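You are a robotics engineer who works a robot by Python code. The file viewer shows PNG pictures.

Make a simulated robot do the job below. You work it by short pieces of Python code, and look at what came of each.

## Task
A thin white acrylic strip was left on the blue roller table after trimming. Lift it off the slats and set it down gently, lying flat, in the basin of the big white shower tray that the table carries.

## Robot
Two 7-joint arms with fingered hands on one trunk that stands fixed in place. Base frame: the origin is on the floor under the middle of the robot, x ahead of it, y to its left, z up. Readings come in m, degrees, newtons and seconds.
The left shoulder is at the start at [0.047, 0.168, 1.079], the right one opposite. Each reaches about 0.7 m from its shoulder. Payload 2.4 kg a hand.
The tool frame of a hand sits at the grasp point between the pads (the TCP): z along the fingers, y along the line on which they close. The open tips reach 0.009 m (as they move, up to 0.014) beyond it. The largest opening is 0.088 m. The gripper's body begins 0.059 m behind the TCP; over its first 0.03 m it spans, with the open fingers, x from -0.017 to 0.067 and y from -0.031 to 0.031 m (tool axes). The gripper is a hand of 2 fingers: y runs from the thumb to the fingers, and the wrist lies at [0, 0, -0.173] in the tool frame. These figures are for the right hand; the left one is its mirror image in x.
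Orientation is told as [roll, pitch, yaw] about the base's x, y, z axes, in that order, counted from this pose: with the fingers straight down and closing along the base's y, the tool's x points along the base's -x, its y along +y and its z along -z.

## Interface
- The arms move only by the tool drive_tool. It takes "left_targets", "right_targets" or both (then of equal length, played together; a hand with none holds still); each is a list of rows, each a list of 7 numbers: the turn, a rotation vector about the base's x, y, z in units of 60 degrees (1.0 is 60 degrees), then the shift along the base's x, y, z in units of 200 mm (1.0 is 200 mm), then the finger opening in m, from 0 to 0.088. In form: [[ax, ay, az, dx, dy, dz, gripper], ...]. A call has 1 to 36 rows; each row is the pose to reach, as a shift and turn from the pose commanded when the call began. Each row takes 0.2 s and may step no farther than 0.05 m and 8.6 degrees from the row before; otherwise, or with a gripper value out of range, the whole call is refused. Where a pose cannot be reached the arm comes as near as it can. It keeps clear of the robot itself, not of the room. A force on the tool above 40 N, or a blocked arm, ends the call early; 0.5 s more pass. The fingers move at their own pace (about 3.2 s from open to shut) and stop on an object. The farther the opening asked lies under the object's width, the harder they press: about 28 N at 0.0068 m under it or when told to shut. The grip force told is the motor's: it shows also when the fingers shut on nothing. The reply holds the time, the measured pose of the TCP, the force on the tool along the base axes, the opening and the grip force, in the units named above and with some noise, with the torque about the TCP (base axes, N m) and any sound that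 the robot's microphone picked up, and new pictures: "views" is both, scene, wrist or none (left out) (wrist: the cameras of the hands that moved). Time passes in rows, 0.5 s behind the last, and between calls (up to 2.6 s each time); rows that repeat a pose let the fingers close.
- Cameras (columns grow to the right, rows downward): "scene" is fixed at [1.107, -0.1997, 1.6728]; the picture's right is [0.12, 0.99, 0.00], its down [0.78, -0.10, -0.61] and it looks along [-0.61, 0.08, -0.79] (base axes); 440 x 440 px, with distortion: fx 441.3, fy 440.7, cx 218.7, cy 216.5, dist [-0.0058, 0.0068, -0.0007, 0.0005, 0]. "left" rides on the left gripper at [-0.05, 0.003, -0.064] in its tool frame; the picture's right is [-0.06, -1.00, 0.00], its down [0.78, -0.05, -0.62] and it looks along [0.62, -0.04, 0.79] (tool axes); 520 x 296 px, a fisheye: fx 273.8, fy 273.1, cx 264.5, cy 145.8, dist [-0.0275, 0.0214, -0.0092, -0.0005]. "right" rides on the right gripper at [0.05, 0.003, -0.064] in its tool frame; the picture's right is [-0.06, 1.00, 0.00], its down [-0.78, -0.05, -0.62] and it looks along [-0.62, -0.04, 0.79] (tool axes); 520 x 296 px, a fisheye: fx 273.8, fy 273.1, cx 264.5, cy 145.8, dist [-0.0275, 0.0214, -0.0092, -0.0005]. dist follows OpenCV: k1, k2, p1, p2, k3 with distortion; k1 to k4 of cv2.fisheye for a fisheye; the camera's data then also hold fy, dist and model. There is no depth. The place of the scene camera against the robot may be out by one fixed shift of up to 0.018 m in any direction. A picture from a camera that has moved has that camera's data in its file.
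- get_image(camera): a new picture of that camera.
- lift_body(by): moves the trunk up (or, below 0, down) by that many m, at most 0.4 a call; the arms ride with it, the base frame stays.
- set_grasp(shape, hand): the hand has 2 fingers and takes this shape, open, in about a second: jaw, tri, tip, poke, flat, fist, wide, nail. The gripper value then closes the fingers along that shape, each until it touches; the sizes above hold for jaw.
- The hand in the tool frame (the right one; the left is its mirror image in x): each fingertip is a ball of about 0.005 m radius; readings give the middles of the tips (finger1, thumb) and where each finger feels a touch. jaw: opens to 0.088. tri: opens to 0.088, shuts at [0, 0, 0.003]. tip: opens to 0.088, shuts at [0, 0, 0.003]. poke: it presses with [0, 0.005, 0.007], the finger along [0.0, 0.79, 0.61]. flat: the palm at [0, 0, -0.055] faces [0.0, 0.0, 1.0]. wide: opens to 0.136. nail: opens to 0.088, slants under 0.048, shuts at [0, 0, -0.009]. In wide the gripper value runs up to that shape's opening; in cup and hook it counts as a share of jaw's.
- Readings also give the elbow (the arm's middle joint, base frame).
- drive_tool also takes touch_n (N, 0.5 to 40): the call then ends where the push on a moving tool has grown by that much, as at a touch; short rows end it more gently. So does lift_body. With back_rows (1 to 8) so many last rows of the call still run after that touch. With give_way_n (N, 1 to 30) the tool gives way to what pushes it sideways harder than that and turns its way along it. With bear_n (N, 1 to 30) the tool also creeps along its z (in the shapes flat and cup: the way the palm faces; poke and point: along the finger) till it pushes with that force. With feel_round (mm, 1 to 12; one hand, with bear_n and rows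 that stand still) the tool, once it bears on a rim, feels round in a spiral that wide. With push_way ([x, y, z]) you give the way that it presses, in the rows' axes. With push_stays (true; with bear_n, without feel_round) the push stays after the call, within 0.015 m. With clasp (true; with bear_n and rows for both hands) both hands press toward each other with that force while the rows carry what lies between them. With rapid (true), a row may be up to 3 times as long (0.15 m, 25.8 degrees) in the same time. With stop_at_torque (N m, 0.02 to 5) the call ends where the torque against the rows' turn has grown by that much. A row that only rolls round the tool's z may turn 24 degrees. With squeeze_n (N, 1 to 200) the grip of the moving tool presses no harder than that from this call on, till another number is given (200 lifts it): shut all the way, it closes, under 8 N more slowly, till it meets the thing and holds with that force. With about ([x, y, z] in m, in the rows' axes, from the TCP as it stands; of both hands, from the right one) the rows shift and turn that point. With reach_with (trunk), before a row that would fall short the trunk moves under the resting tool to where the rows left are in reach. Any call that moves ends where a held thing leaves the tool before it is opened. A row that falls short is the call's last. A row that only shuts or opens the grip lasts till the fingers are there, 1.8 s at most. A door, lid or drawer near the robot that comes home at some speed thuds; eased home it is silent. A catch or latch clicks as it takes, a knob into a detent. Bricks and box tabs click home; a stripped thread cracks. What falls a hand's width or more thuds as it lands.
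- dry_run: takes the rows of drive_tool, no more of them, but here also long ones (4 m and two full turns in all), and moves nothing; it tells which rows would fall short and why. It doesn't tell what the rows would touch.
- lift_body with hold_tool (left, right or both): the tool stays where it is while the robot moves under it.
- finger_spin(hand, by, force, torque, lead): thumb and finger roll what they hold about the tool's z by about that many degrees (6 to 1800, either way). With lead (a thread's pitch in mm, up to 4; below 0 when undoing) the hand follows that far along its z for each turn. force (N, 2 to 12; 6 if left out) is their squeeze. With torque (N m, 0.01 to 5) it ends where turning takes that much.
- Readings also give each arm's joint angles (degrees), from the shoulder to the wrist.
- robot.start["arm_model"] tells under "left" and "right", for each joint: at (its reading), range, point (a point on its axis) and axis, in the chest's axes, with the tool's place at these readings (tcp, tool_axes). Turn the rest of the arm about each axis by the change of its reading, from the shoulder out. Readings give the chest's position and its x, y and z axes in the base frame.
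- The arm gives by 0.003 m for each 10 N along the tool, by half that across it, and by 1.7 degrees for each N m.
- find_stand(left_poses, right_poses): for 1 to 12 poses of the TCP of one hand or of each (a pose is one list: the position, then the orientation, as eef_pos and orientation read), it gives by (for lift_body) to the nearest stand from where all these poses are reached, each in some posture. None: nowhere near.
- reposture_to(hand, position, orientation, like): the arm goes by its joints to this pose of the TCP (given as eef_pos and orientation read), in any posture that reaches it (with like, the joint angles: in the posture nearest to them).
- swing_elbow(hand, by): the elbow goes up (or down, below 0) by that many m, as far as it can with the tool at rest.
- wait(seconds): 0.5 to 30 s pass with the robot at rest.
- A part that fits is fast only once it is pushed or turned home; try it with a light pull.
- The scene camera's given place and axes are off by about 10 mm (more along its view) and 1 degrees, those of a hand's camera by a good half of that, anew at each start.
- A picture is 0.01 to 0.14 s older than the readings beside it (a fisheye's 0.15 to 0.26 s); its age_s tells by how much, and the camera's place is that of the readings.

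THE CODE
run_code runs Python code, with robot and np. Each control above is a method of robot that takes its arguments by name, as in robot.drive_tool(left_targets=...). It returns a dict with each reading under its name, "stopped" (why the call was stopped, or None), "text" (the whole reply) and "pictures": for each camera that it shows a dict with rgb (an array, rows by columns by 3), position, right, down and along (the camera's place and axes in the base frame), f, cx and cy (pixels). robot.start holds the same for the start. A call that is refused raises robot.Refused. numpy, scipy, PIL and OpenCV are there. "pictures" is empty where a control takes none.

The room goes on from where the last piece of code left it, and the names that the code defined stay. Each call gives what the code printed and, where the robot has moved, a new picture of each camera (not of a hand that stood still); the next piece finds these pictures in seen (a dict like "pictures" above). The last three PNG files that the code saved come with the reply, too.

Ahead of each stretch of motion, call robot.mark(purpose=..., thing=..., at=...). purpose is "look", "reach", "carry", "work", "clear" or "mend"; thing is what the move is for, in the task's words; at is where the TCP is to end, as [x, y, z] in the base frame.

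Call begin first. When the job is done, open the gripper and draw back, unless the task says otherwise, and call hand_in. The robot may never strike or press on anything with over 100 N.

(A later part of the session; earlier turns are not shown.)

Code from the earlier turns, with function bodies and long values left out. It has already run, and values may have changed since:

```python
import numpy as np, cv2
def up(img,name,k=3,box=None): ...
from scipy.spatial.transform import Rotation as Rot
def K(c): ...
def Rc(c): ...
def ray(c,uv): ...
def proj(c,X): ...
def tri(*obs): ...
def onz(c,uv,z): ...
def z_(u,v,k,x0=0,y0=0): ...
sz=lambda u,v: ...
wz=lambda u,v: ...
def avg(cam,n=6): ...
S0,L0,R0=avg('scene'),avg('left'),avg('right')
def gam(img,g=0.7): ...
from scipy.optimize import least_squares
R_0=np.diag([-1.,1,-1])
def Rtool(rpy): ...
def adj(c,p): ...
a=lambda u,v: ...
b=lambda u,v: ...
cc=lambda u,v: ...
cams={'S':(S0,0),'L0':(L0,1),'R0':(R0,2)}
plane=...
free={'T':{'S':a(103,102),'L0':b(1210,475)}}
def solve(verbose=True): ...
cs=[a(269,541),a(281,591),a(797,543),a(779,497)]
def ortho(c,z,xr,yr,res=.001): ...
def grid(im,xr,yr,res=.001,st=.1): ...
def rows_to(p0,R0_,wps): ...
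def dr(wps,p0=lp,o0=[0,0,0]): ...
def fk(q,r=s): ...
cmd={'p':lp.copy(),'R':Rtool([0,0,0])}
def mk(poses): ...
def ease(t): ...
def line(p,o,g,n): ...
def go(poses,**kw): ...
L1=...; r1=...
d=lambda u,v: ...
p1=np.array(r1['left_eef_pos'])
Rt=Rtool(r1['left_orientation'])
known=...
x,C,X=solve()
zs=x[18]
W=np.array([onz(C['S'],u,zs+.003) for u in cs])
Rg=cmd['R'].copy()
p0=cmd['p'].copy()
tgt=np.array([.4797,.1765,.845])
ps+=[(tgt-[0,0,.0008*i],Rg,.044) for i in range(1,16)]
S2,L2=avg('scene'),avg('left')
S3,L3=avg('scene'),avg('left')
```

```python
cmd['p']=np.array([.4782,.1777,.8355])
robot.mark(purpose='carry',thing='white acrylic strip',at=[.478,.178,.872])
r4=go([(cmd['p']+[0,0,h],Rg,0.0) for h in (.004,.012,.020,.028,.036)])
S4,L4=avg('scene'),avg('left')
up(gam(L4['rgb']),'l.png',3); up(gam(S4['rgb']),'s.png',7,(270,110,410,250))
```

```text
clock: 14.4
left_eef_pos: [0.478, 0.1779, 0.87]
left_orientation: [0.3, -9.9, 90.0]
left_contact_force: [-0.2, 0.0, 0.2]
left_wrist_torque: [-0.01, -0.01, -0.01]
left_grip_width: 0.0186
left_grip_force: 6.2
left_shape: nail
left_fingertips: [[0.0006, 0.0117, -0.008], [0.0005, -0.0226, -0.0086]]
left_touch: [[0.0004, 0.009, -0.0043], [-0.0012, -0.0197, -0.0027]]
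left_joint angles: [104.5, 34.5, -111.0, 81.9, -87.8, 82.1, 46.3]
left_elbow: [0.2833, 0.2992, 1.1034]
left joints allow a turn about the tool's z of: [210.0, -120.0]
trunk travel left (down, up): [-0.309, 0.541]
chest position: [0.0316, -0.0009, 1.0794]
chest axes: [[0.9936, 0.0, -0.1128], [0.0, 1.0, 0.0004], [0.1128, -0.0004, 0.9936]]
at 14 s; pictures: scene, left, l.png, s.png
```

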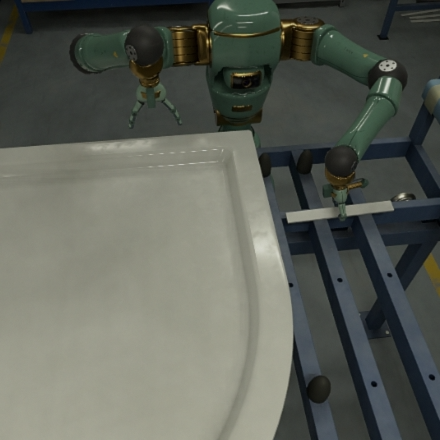

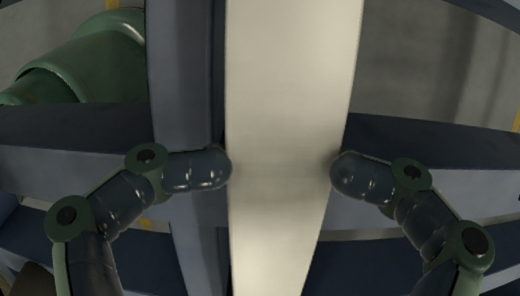

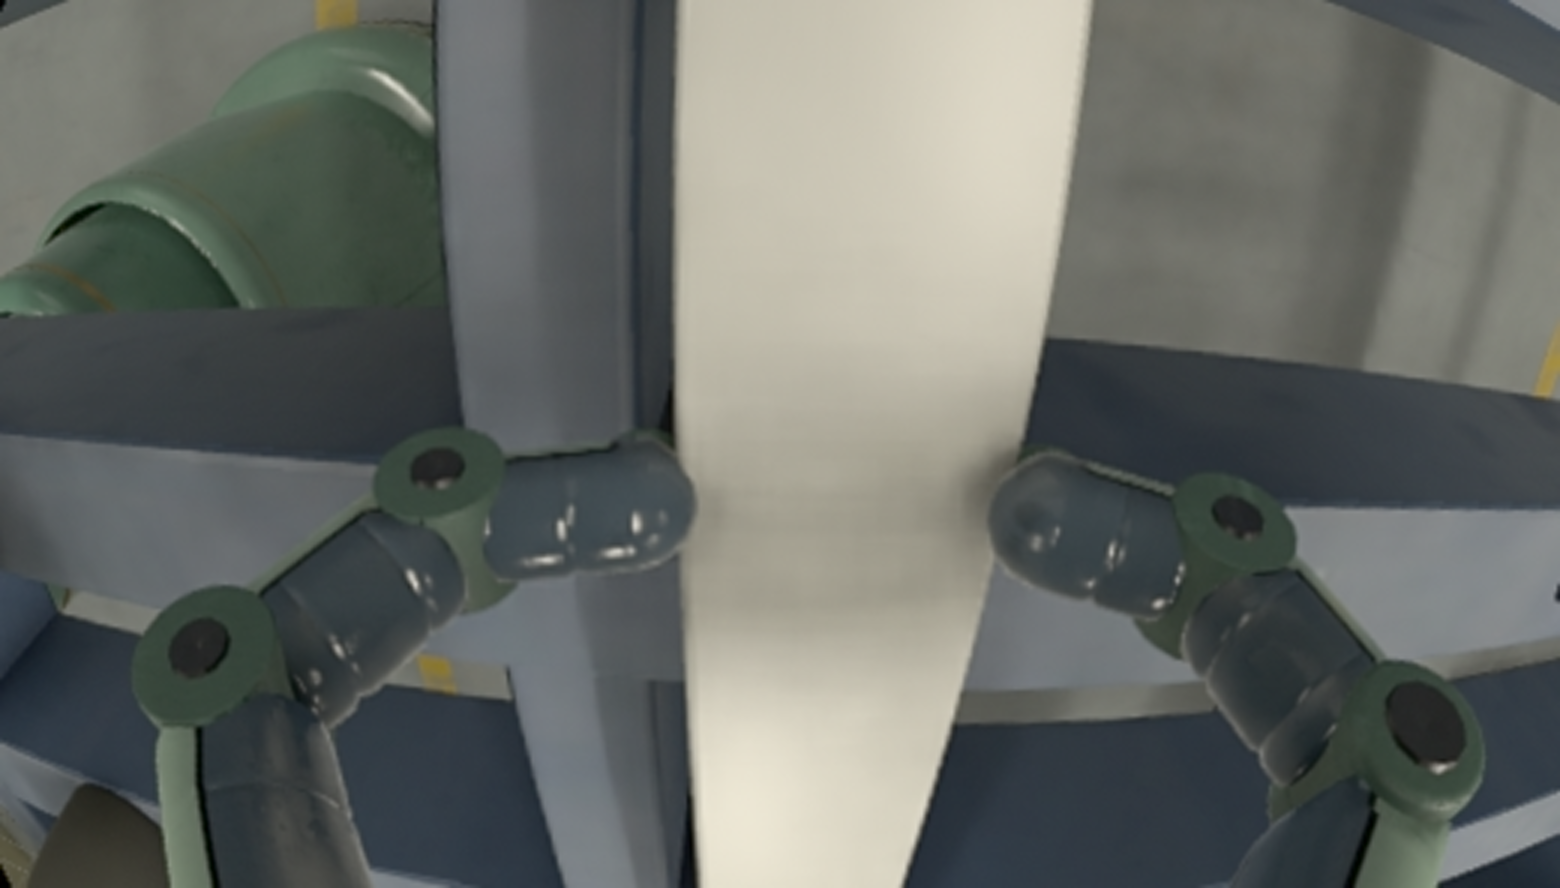

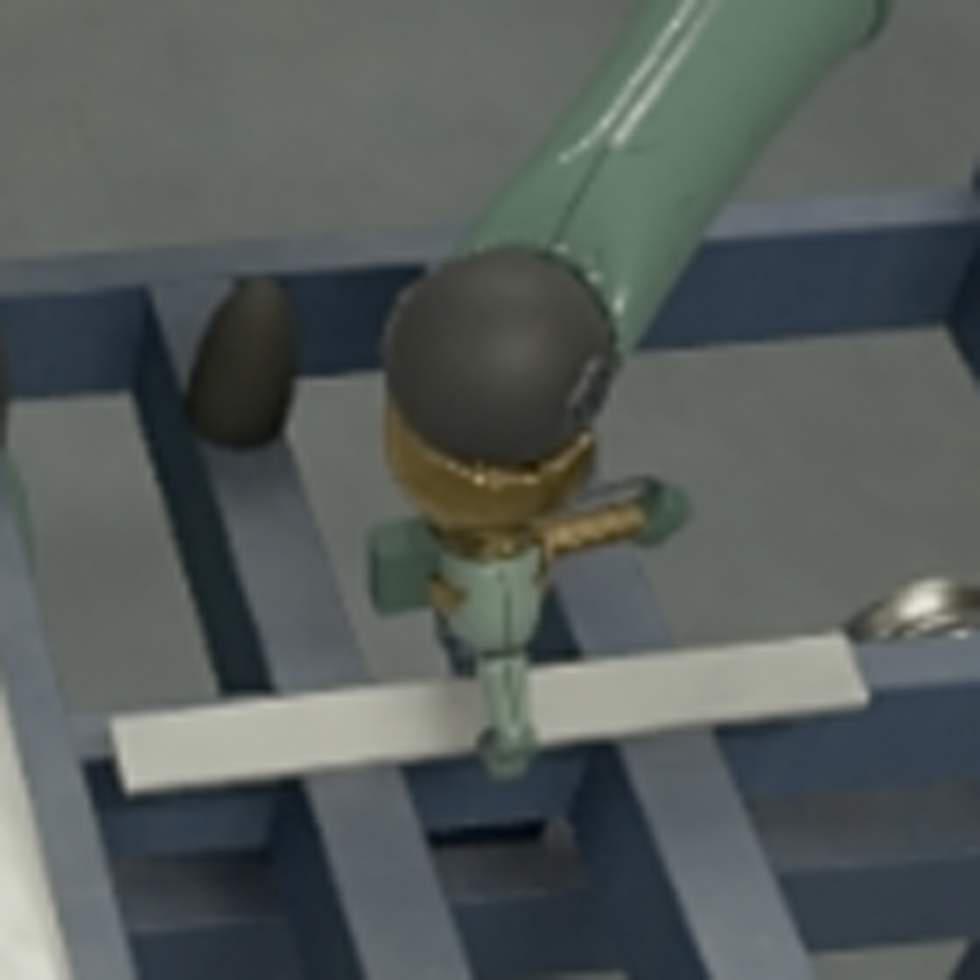

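```python
def edges(c,rows,mid,thr=None):
    im=c['rgb'][...,0].astype(float);out=[]
    for v in rows:
        row=im[v];m=int(mid(v));t=row[m]*.72
        l=m
        while row[l]>t and l>3:l-=1
        r=m
        while row[r]>t and r<515:r+=1
        def sub(i):
            g=np.abs(np.diff(row[i-3:i+4]))**2;return i-2.5+(g*np.arange(6)).sum()/g.sum()
        out.append(((sub(l),v),(sub(r),v)))
    return out
def fitstrip(Lc,Sc,E,corn,x0,Wd=.0287,Ln=.26):
    Lc=adj(Lc,x[6:12]);Sc=adj(Sc,x[:6])
    def res(p):
        Rm=Rot.from_euler('xyz',p[3:6],degrees=True).as_matrix();r=[]
        for e in E:
            for uv,sg in zip(e,(1,-1)):
                o,dd=ray(Lc,uv);o=Rm.T@(o-p[:3]);dd=Rm.T@dd;q=o-dd*o[2]/dd[2];r.append((q[1]-sg*Wd/2)/.0002)
        Q=np.array([[-Ln/2,Wd/2,0],[-Ln/2,-Wd/2,-.003],[Ln/2,-Wd/2,-.003],[Ln/2,Wd/2,0]])@Rm.T+p[:3]
        return np.r_[r,(proj(Sc,Q)-corn).ravel()/.7]
    o=least_squares(res,x0,x_scale=[.001]*3+[1]*3);return o.x.round(4),round(o.cost,1)
e7=lambda u,v:z_(u,v,7,270,110)
rows=[5,30,60,90,120,215,240,265,290]
for Lc,Sc,cn in ((L2,S2,[(96,758),(113,828),(836,760),(810,696)]),(L3,S3,[(100,766),(117,837),(842,766),(813,700)]),(L4,S4,[(110,718),(127,793),(868,706),(842,632)])):
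    print(fitstrip(Lc,Sc,edges(Lc,rows,lambda v:275),np.array([e7(*u) for u in cn]),[.48,.18,.85,0,0,90]))
```

```text
(array([ 0.4804,  0.1804,  0.8446, -8.2828, -0.3445, 89.6085]), np.float64(3.8))
(array([ 0.4837,  0.181 ,  0.8454, 13.3686, -0.2498, 90.0195]), np.float64(4.4))
(array([ 0.4854,  0.1792,  0.8788, 16.9984, -2.1309, 90.1513]), np.float64(2.2))
at 14 s; pictures: none, as the robot has not moved
```

```python
def cl(t): return ease(min(1,max(0,t)))
def carry(end,lean,n=30,top=.975):
    p0=cmd['p'];ps=[]
    for i in range(1,n+1):
        t=i/n;h=cl((t-.2)/.68)
        z=p0[2]+(top-p0[2])*cl(t/.38)+(end[2]-top)*cl((t-.72)/.28)
        ps.append((np.r_[p0[:2]+(np.array(end[:2])-p0[:2])*h,z],Rtool([0,-10+(lean+10)*h,90*(1-cl((t-.12)/.68))]),0.0))
    return ps
for end,lean in (([.476,-.143,.935],-9),([.478,-.148,.935],-9),([.483,-.153,.935],-9),([.476,-.143,.935],-8)):
    ps=carry(end,lean)
    print(end,lean,robot.dry_run(left_targets=mk(ps+[(np.r_[end[:2],.9],ps[-1][1],0)]))['text'])
print(np.array(mk(ps))[:,[2,4,5]].round(3)*[60,.2,.2]+[90,cmd['p'][1],cmd['p'][2]])
```

```text
[0.476, -0.143, 0.935] -9 every row is in reach
left fingertips at the last pose, as now bent (base frame): [[0.474, -0.13, 0.906], [0.474, -0.164, 0.907]]
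[0.478, -0.148, 0.935] -9 every row is in reach
left fingertips at the last pose, as now bent (base frame): [[0.476, -0.135, 0.906], [0.476, -0.169, 0.907]]
[0.483, -0.153, 0.935] -9 left hand would fall short: row 26, 27, 28, 29, 31 (row 26: joint 2 at its end (1 is at the shoulder); short by 0.005 m and 0.0 degrees; another posture of the arm reaches the last pose; with reach_with the robot looks for a place from which the rows are in reach)
left fingertips at the last pose, as now bent (base frame): [[0.481, -0.14, 0.906], [0.481, -0.174, 0.907]]
[0.476, -0.143, 0.935] -8 every row is in reach
left fingertips at the last pose, as now bent (base frame): [[0.475, -0.13, 0.906], [0.475, -0.164, 0.907]]
[[ 9.000e+01  1.777e-01  8.737e-01]
 [ 9.000e+01  1.777e-01  8.799e-01]
 [ 9.000e+01  1.777e-01  8.893e-01]
 [ 8.988e+01  1.777e-01  9.007e-01]
 [ 8.880e+01  1.777e-01  9.137e-01]
 [ 8.658e+01  1.777e-01  9.273e-01]
 [ 8.334e+01  1.755e-01  9.407e-01]
 [ 7.926e+01  1.691e-01  9.529e-01]
 [ 7.440e+01  1.589e-01  9.631e-01]
 [ 6.900e+01  1.455e-01  9.707e-01]
 [ 6.306e+01  1.293e-01  9.747e-01]
 [ 5.676e+01  1.107e-01  9.749e-01]
 [ 5.028e+01  9.030e-02  9.749e-01]
 [ 4.368e+01  6.850e-02  9.749e-01]
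 [ 3.708e+01  4.550e-02  9.749e-01]
 [ 3.066e+01  2.210e-02  9.749e-01]
 [ 2.454e+01 -1.500e-03  9.749e-01]
 [ 1.878e+01 -2.470e-02  9.749e-01]
 [ 1.356e+01 -4.710e-02  9.749e-01]
 [ 9.000e+00 -6.810e-02  9.749e-01]
 [ 5.280e+00 -8.750e-02  9.749e-01]
 [ 2.460e+00 -1.047e-01  9.747e-01]
 [ 6.600e-01 -1.193e-01  9.721e-01]
 [ 0.000e+00 -1.307e-01  9.671e-01]
 [ 0.000e+00 -1.387e-01  9.607e-01]
 [ 0.000e+00 -1.427e-01  9.535e-01]
 [ 0.000e+00 -1.431e-01  9.467e-01]
 [ 0.000e+00 -1.431e-01  9.407e-01]
 [ 0.000e+00 -1.431e-01  9.365e-01]
 [ 0.000e+00 -1.431e-01  9.351e-01]]
at 14 s; pictures: scene
```

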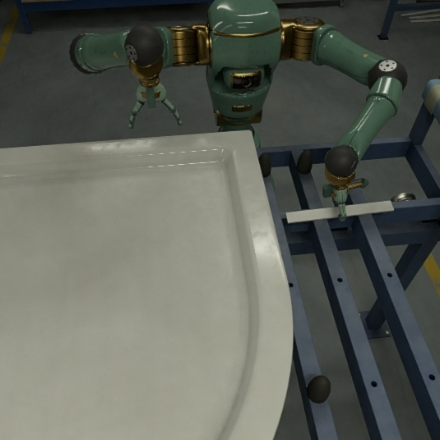

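```python
end=[.476,-.143,.933]
robot.mark(purpose='carry',thing='white acrylic strip',at=end)
r5=go(carry(end,-8.5,n=28))
S5,L5,R5=avg('scene'),avg('left'),avg('right')
up(np.clip((S5['rgb']-90)*2.5,0,255),'s.png',6,(130,120,300,300)); up(np.clip((R5['rgb']-120)*2.5,0,255),'r.png',3); up(np.clip((L5['rgb']-100)*2,0,255),'l.png',3)
```

```text
clock: 21.0
left_eef_pos: [0.4777, -0.1437, 0.9323]
left_orientation: [-0.1, -8.4, 0.0]
left_contact_force: [0.6, -0.7, -0.7]
left_wrist_torque: [-0.01, 0.04, 0.0]
left_grip_width: 0.0174
left_grip_force: 5.9
left_shape: nail
left_fingertips: [[0.0006, 0.0117, -0.008], [0.0002, -0.0223, -0.0085]]
left_touch: [[-0.0003, 0.0093, -0.0052], [-0.0008, -0.0192, -0.0032]]
left_joint angles: [103.8, -17.9, -98.5, 41.7, -84.4, 83.6, -30.6]
left_elbow: [0.2941, 0.0581, 1.1059]
left joints allow a turn about the tool's z of: [140.0, -200.0]
trunk travel left (down, up): [-0.309, 0.541]
chest position: [0.0325, -0.0017, 1.0799]
chest axes: [[0.9936, 0.0002, -0.113], [0.0, 1.0, 0.0017], [0.113, -0.0017, 0.9936]]
at 21 s; pictures: scene, left, s.png, r.png, l.png
```

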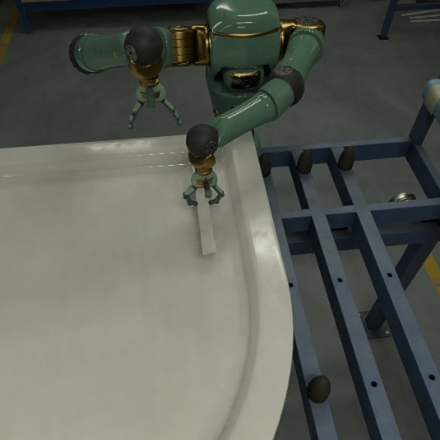

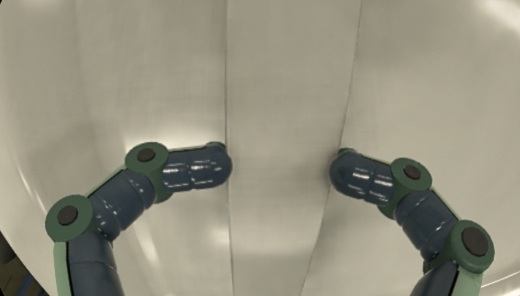

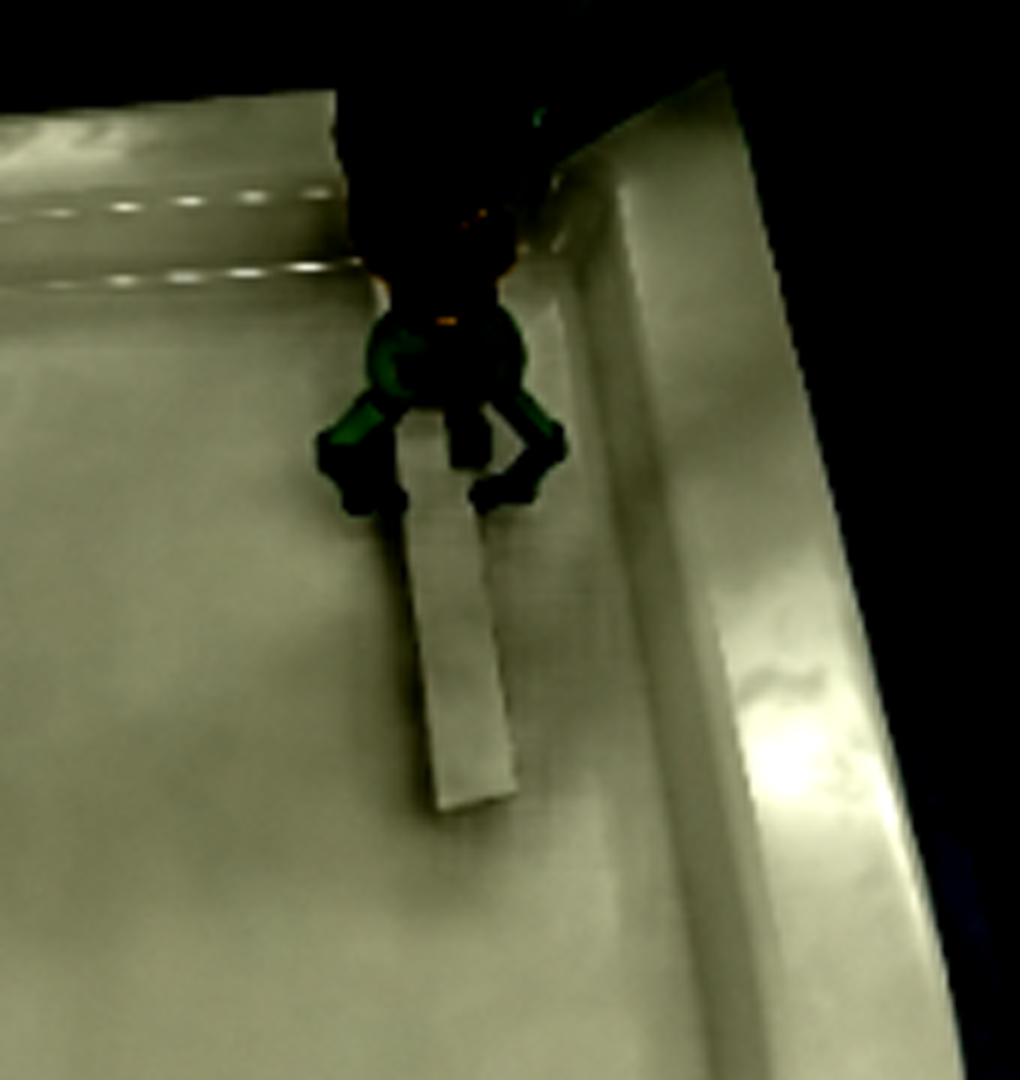

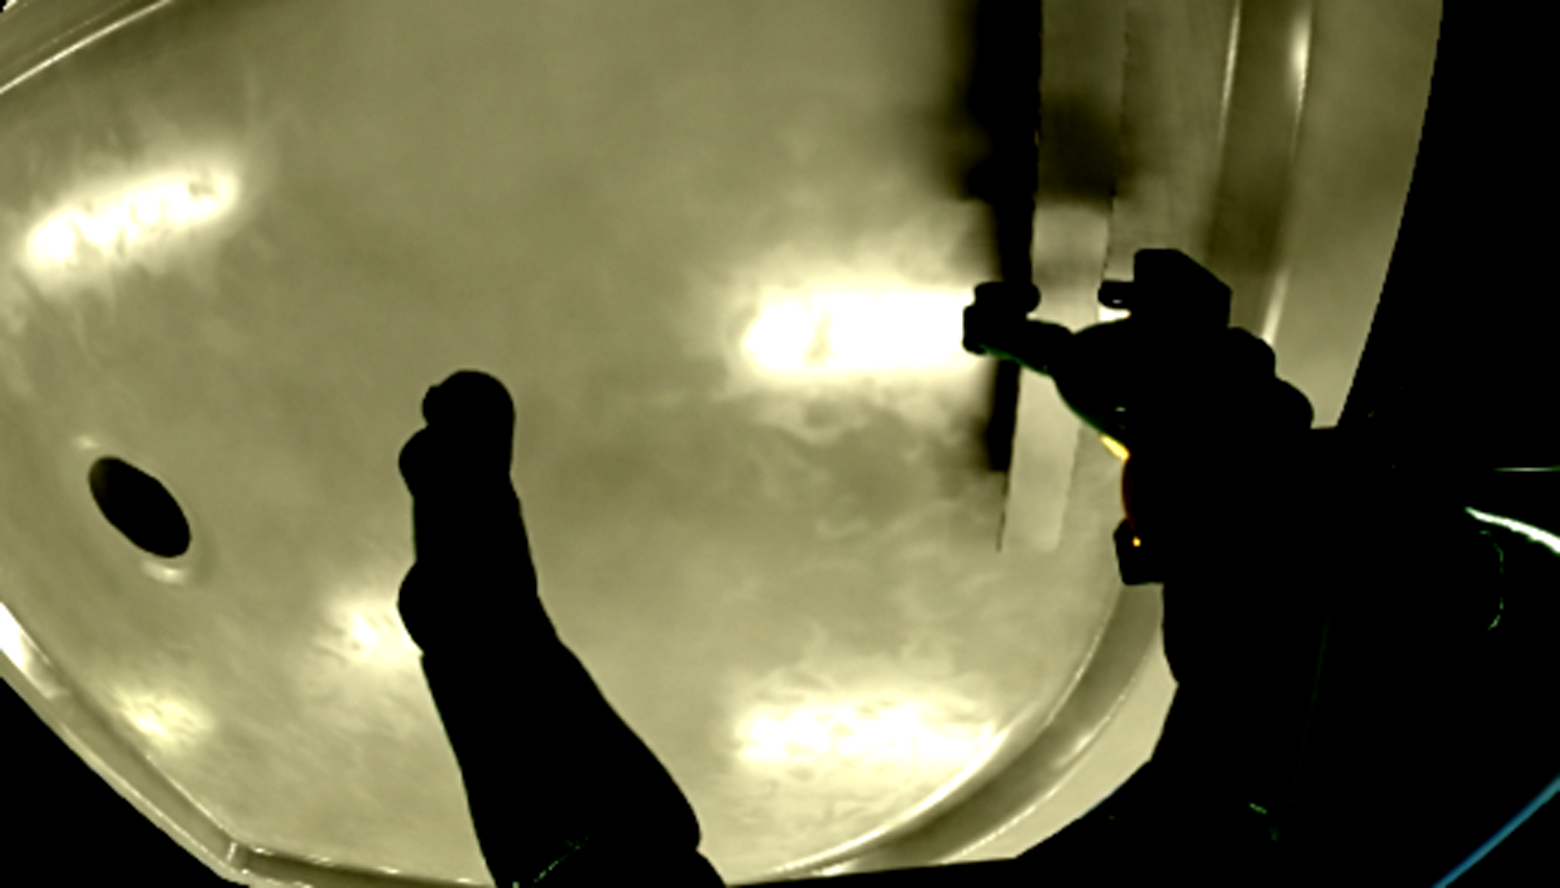

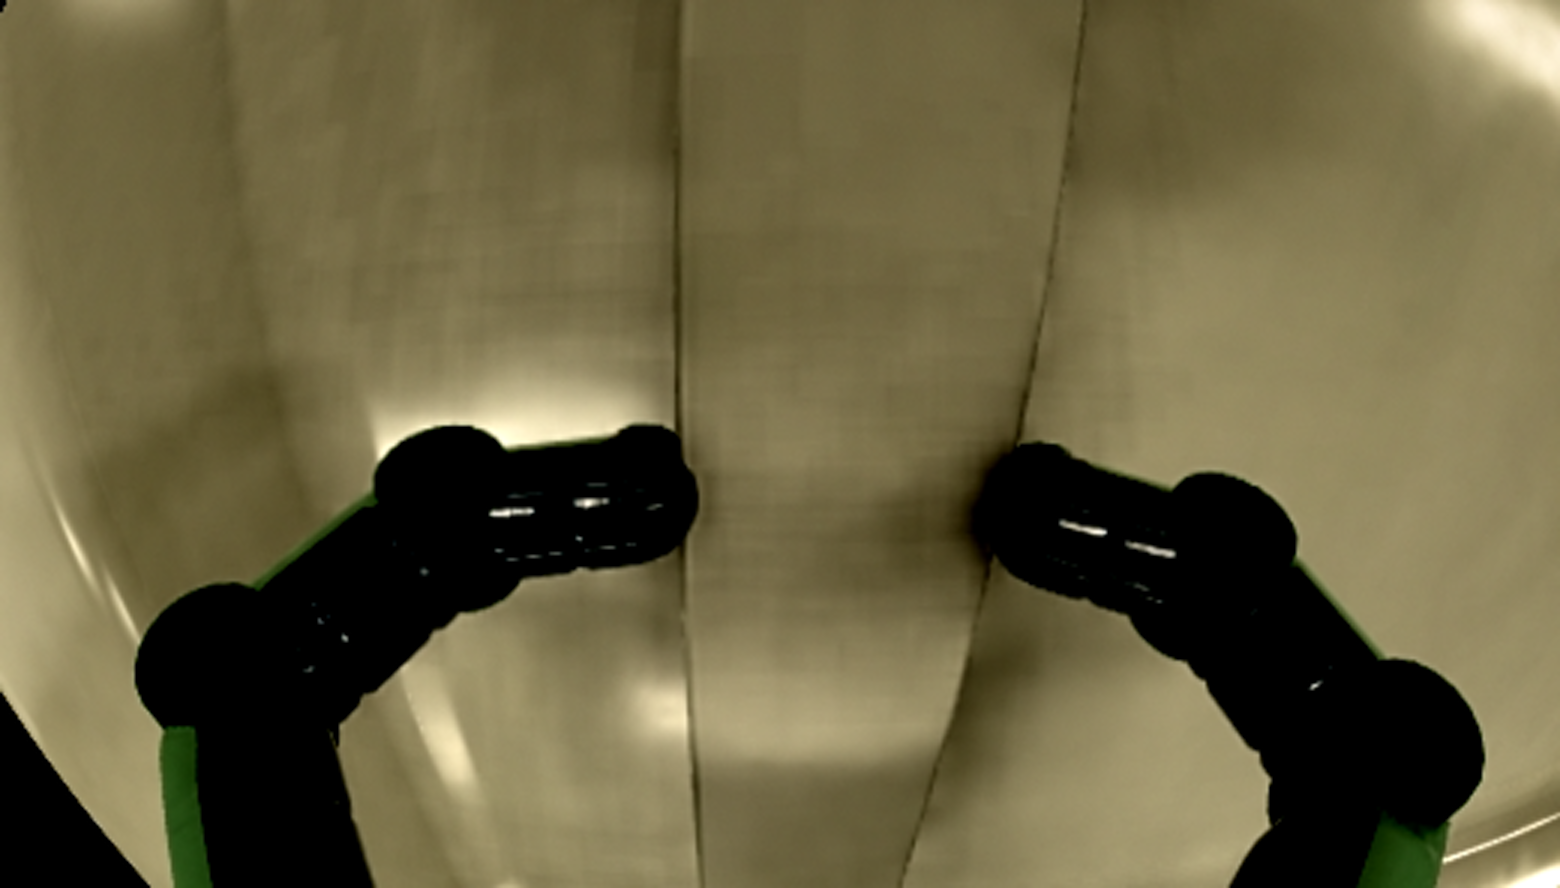

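```python
Rp=cmd['R'].copy()
zz=[.930,.926,.922,.919]+list(np.arange(.918,.8865,-.001))
robot.mark(purpose='carry',thing='white acrylic strip',at=[.476,-.143,.906])
r6=go([(np.r_[cmd['p'][:2],z],Rp,0.0) for z in zz],touch_n=1.6)
S6,L6,R6=avg('scene'),avg('left'),avg('right')
up(np.clip((S6['rgb']-90)*2.5,0,255),'s.png',6,(130,120,300,300)); up(np.clip((R6['rgb']-90)*2,0,255),'r.png',5,(260,0,480,220)); up(np.clip((L6['rgb']-60)*1.5,0,255),'l.png',3)
```

```text
clock: 26.4
left_eef_pos: [0.4764, -0.1438, 0.9011]
left_orientation: [-0.1, -8.4, 0.0]
left_contact_force: [-0.4, -0.1, -0.6]
left_wrist_torque: [-0.02, 0.0, 0.04]
left_grip_width: 0.0181
left_grip_force: 5.7
left_shape: nail
left_fingertips: [[0.0006, 0.0117, -0.008], [-0.0001, -0.0214, -0.0091]]
left_touch: [[0.0002, 0.0087, -0.0046], [-0.001, -0.0184, -0.0041]]
left_joint angles: [100.2, -17.6, -100.5, 42.9, -86.2, 80.4, -29.4]
left_elbow: [0.2972, 0.0592, 1.0913]
left joints allow a turn about the tool's z of: [140.0, -200.0]
trunk travel left (down, up): [-0.309, 0.541]
chest position: [0.0325, -0.0018, 1.0799]
chest axes: [[0.9936, 0.0002, -0.1129], [0.0, 1.0, 0.0018], [0.1129, -0.0018, 0.9936]]
stopped in row 25 (left hand): the force on the tool changed by as much as was asked; the commanded pose now lies on the row's line, as far along as the tool got
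at 26 s; pictures: scene, left, s.png, r.png, l.png
```

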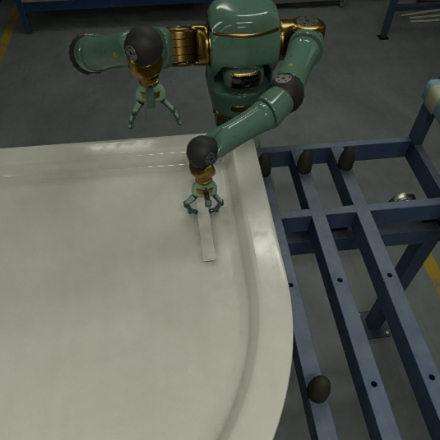

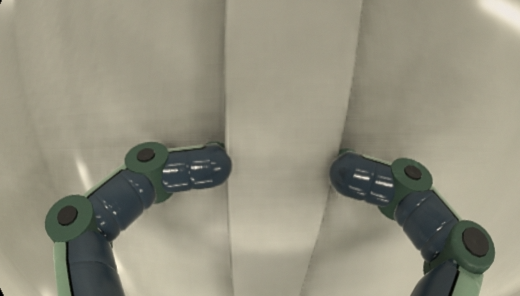

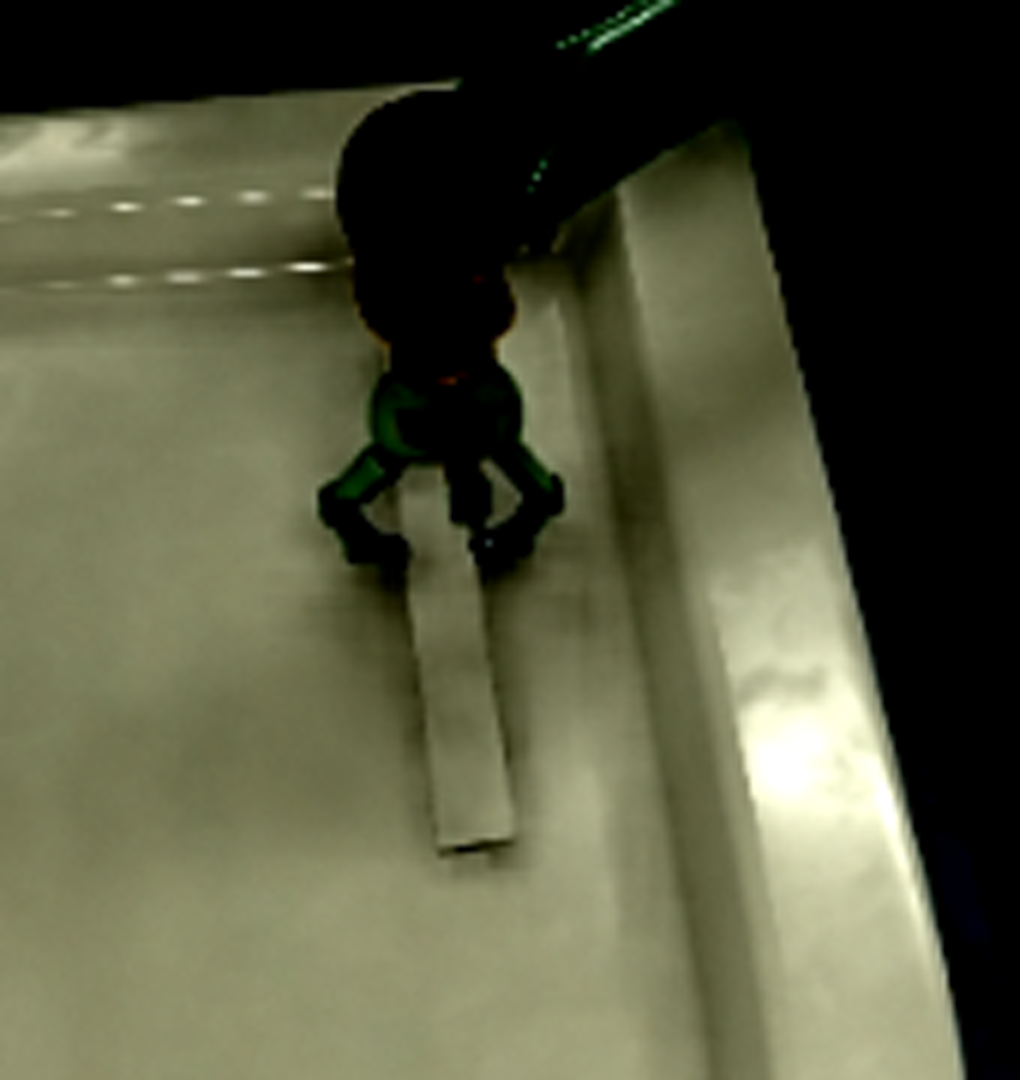

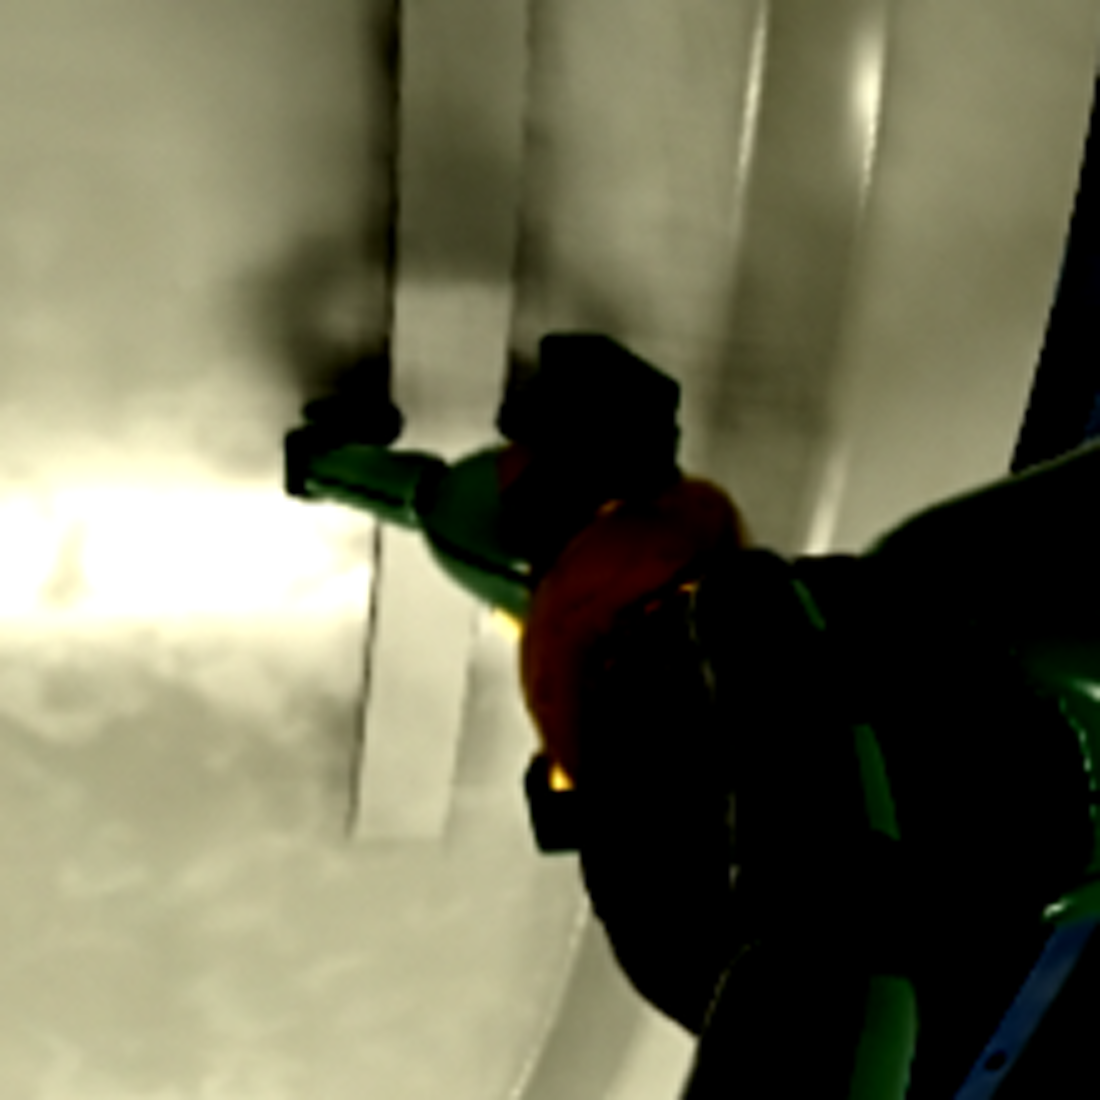

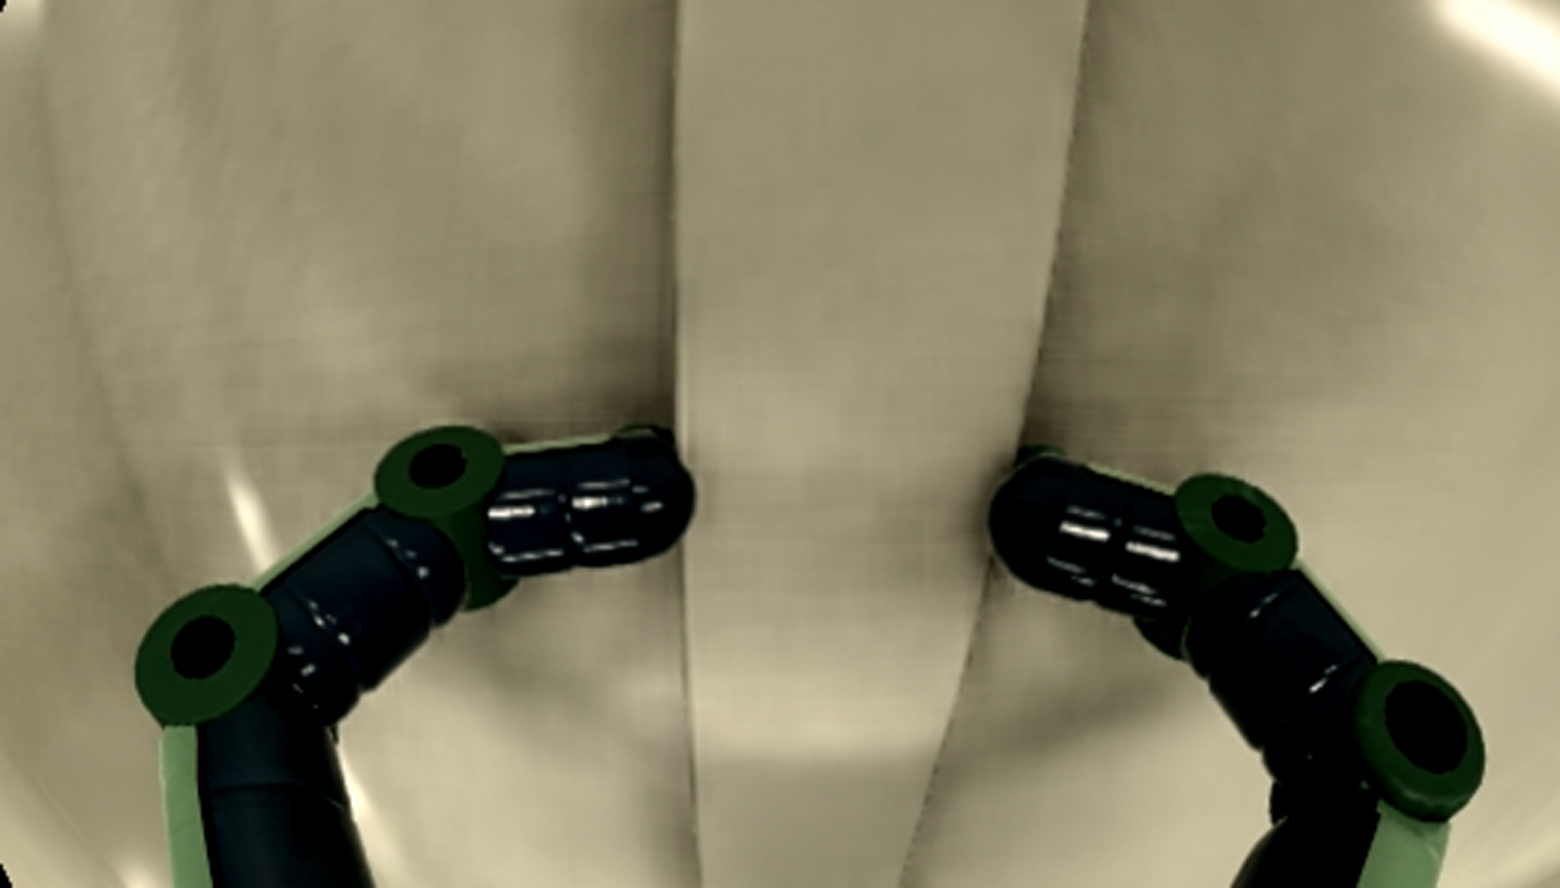

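```python
cmd['R']=Rp.copy();p0=cmd['p'].copy();end=np.array([.43,-.02,1.04])
ps=[(p0,Rp,.040)]
n=12
for i in range(1,n+1):
    t=i/n
    p=np.r_[p0[:2]+(end[:2]-p0[:2])*cl((t-.25)/.75),p0[2]+(end[2]-p0[2])*cl(t)]
    ps.append((p,Rp,.040 if i<4 else .088))
t=robot.dry_run(left_targets=mk(ps))['text'];print(t)
if 'every row' in t:
    robot.mark(purpose='clear',thing='white acrylic strip',at=end.tolist())
    r7=go(ps)
    S7,L7,R7=avg('scene'),avg('left'),avg('right')
    up(np.clip((S7['rgb']-90)*2.5,0,255),'s.png',6,(130,120,300,300)); up(np.clip((R7['rgb']-90)*2,0,255),'r.png',5,(260,0,480,220))
    print('changed px outside the work area',(np.abs(S7['rgb']-S0['rgb']).max(2)[270:]>25).sum())
```

```text
every row is in reach
left fingertips at the last pose, as now bent (base frame): [[0.428, -0.007, 1.047], [0.428, -0.041, 1.048]]
clock: 31.0
left_eef_pos: [0.4299, -0.0182, 1.0364]
left_orientation: [-0.1, -8.4, 0.0]
left_contact_force: [0.1, 0.2, -0.7]
left_wrist_torque: [-0.02, 0.0, 0.0]
left_grip_width: 0.0878
left_grip_force: 0.0
left_shape: nail
left_fingertips: [[0.0, 0.0492, 0.0039], [-0.0001, -0.0499, 0.004]]
left_joint angles: [117.6, 14.8, -91.2, 85.5, -77.8, 92.9, -19.0]
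left_elbow: [0.2949, 0.2088, 1.1734]
left joints allow a turn about the tool's z of: [150.0, -220.0]
trunk travel left (down, up): [-0.309, 0.541]
chest position: [0.0327, -0.0008, 1.081]
chest axes: [[0.9936, 0.0001, -0.1128], [0.0, 1.0, 0.0011], [0.1128, -0.0011, 0.9936]]
changed px outside the work area 0
at 31 s; pictures: scene, left, s.png, r.png
```

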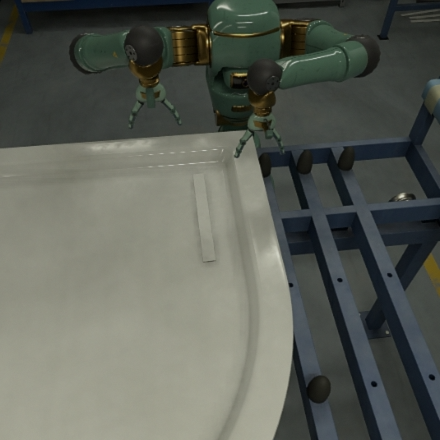

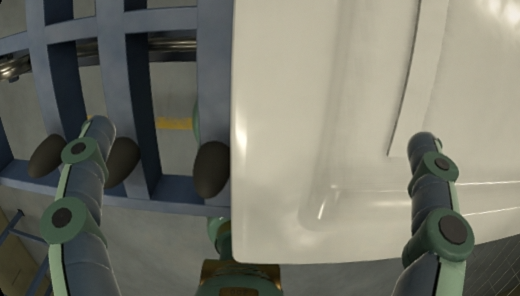

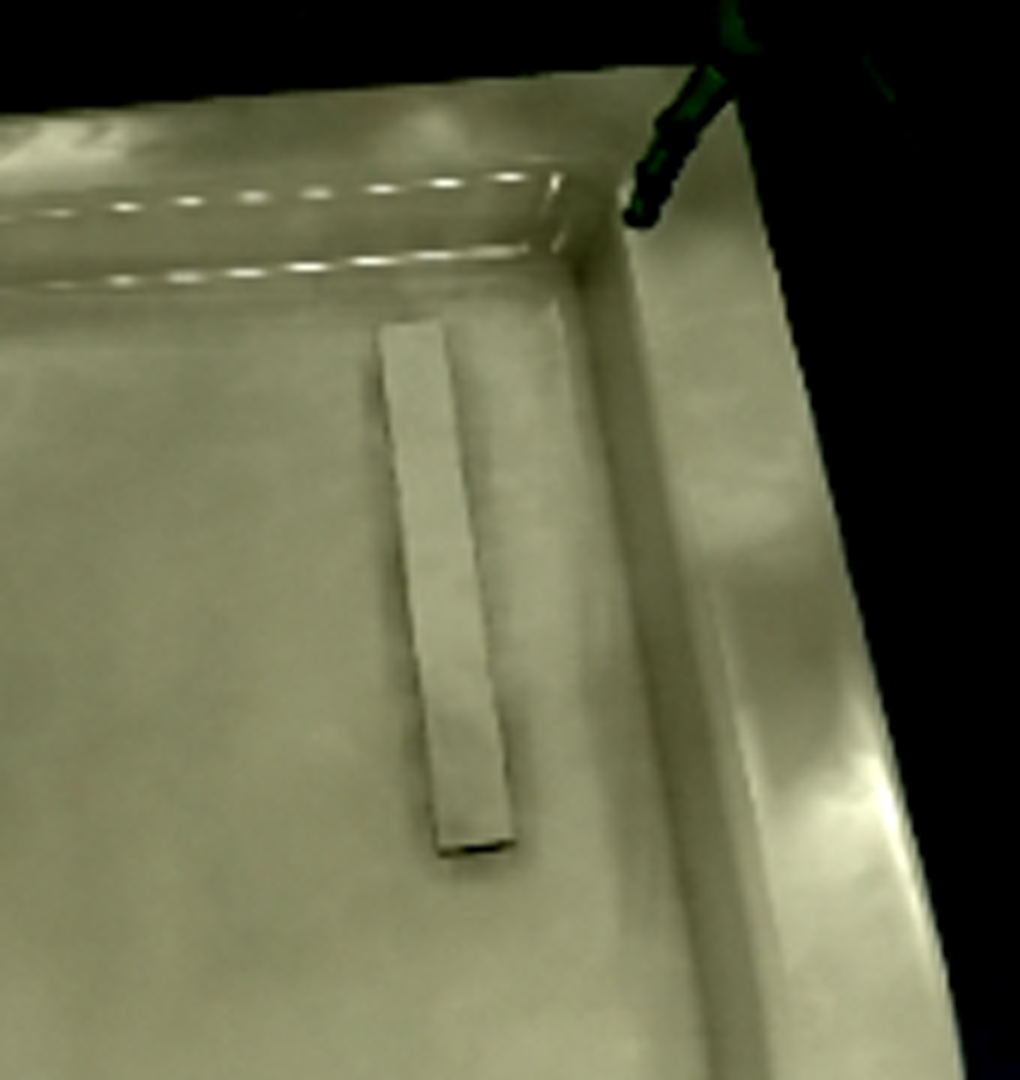

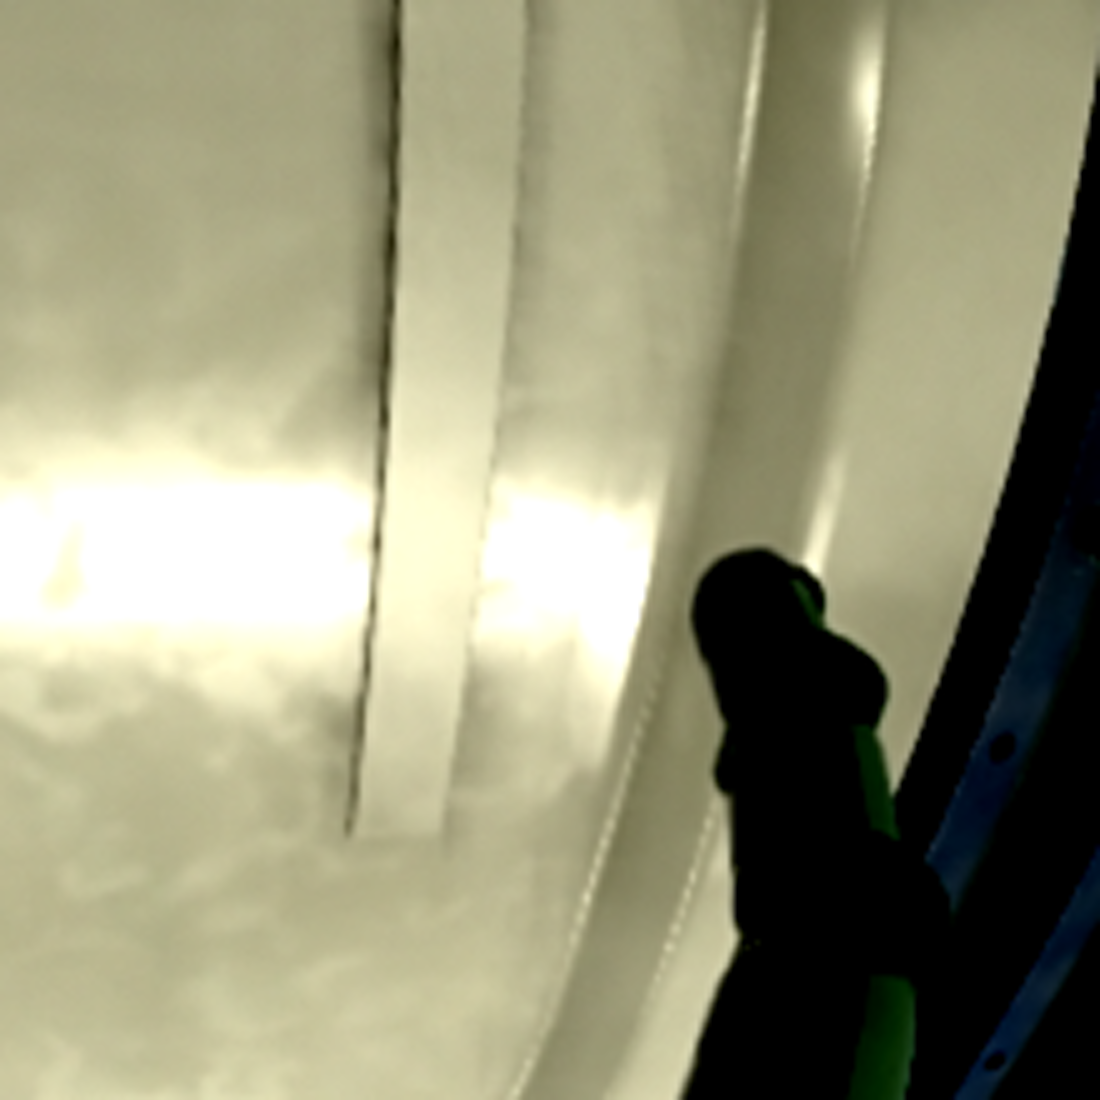

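Request:
hand_in()

```text
Handed in.
```

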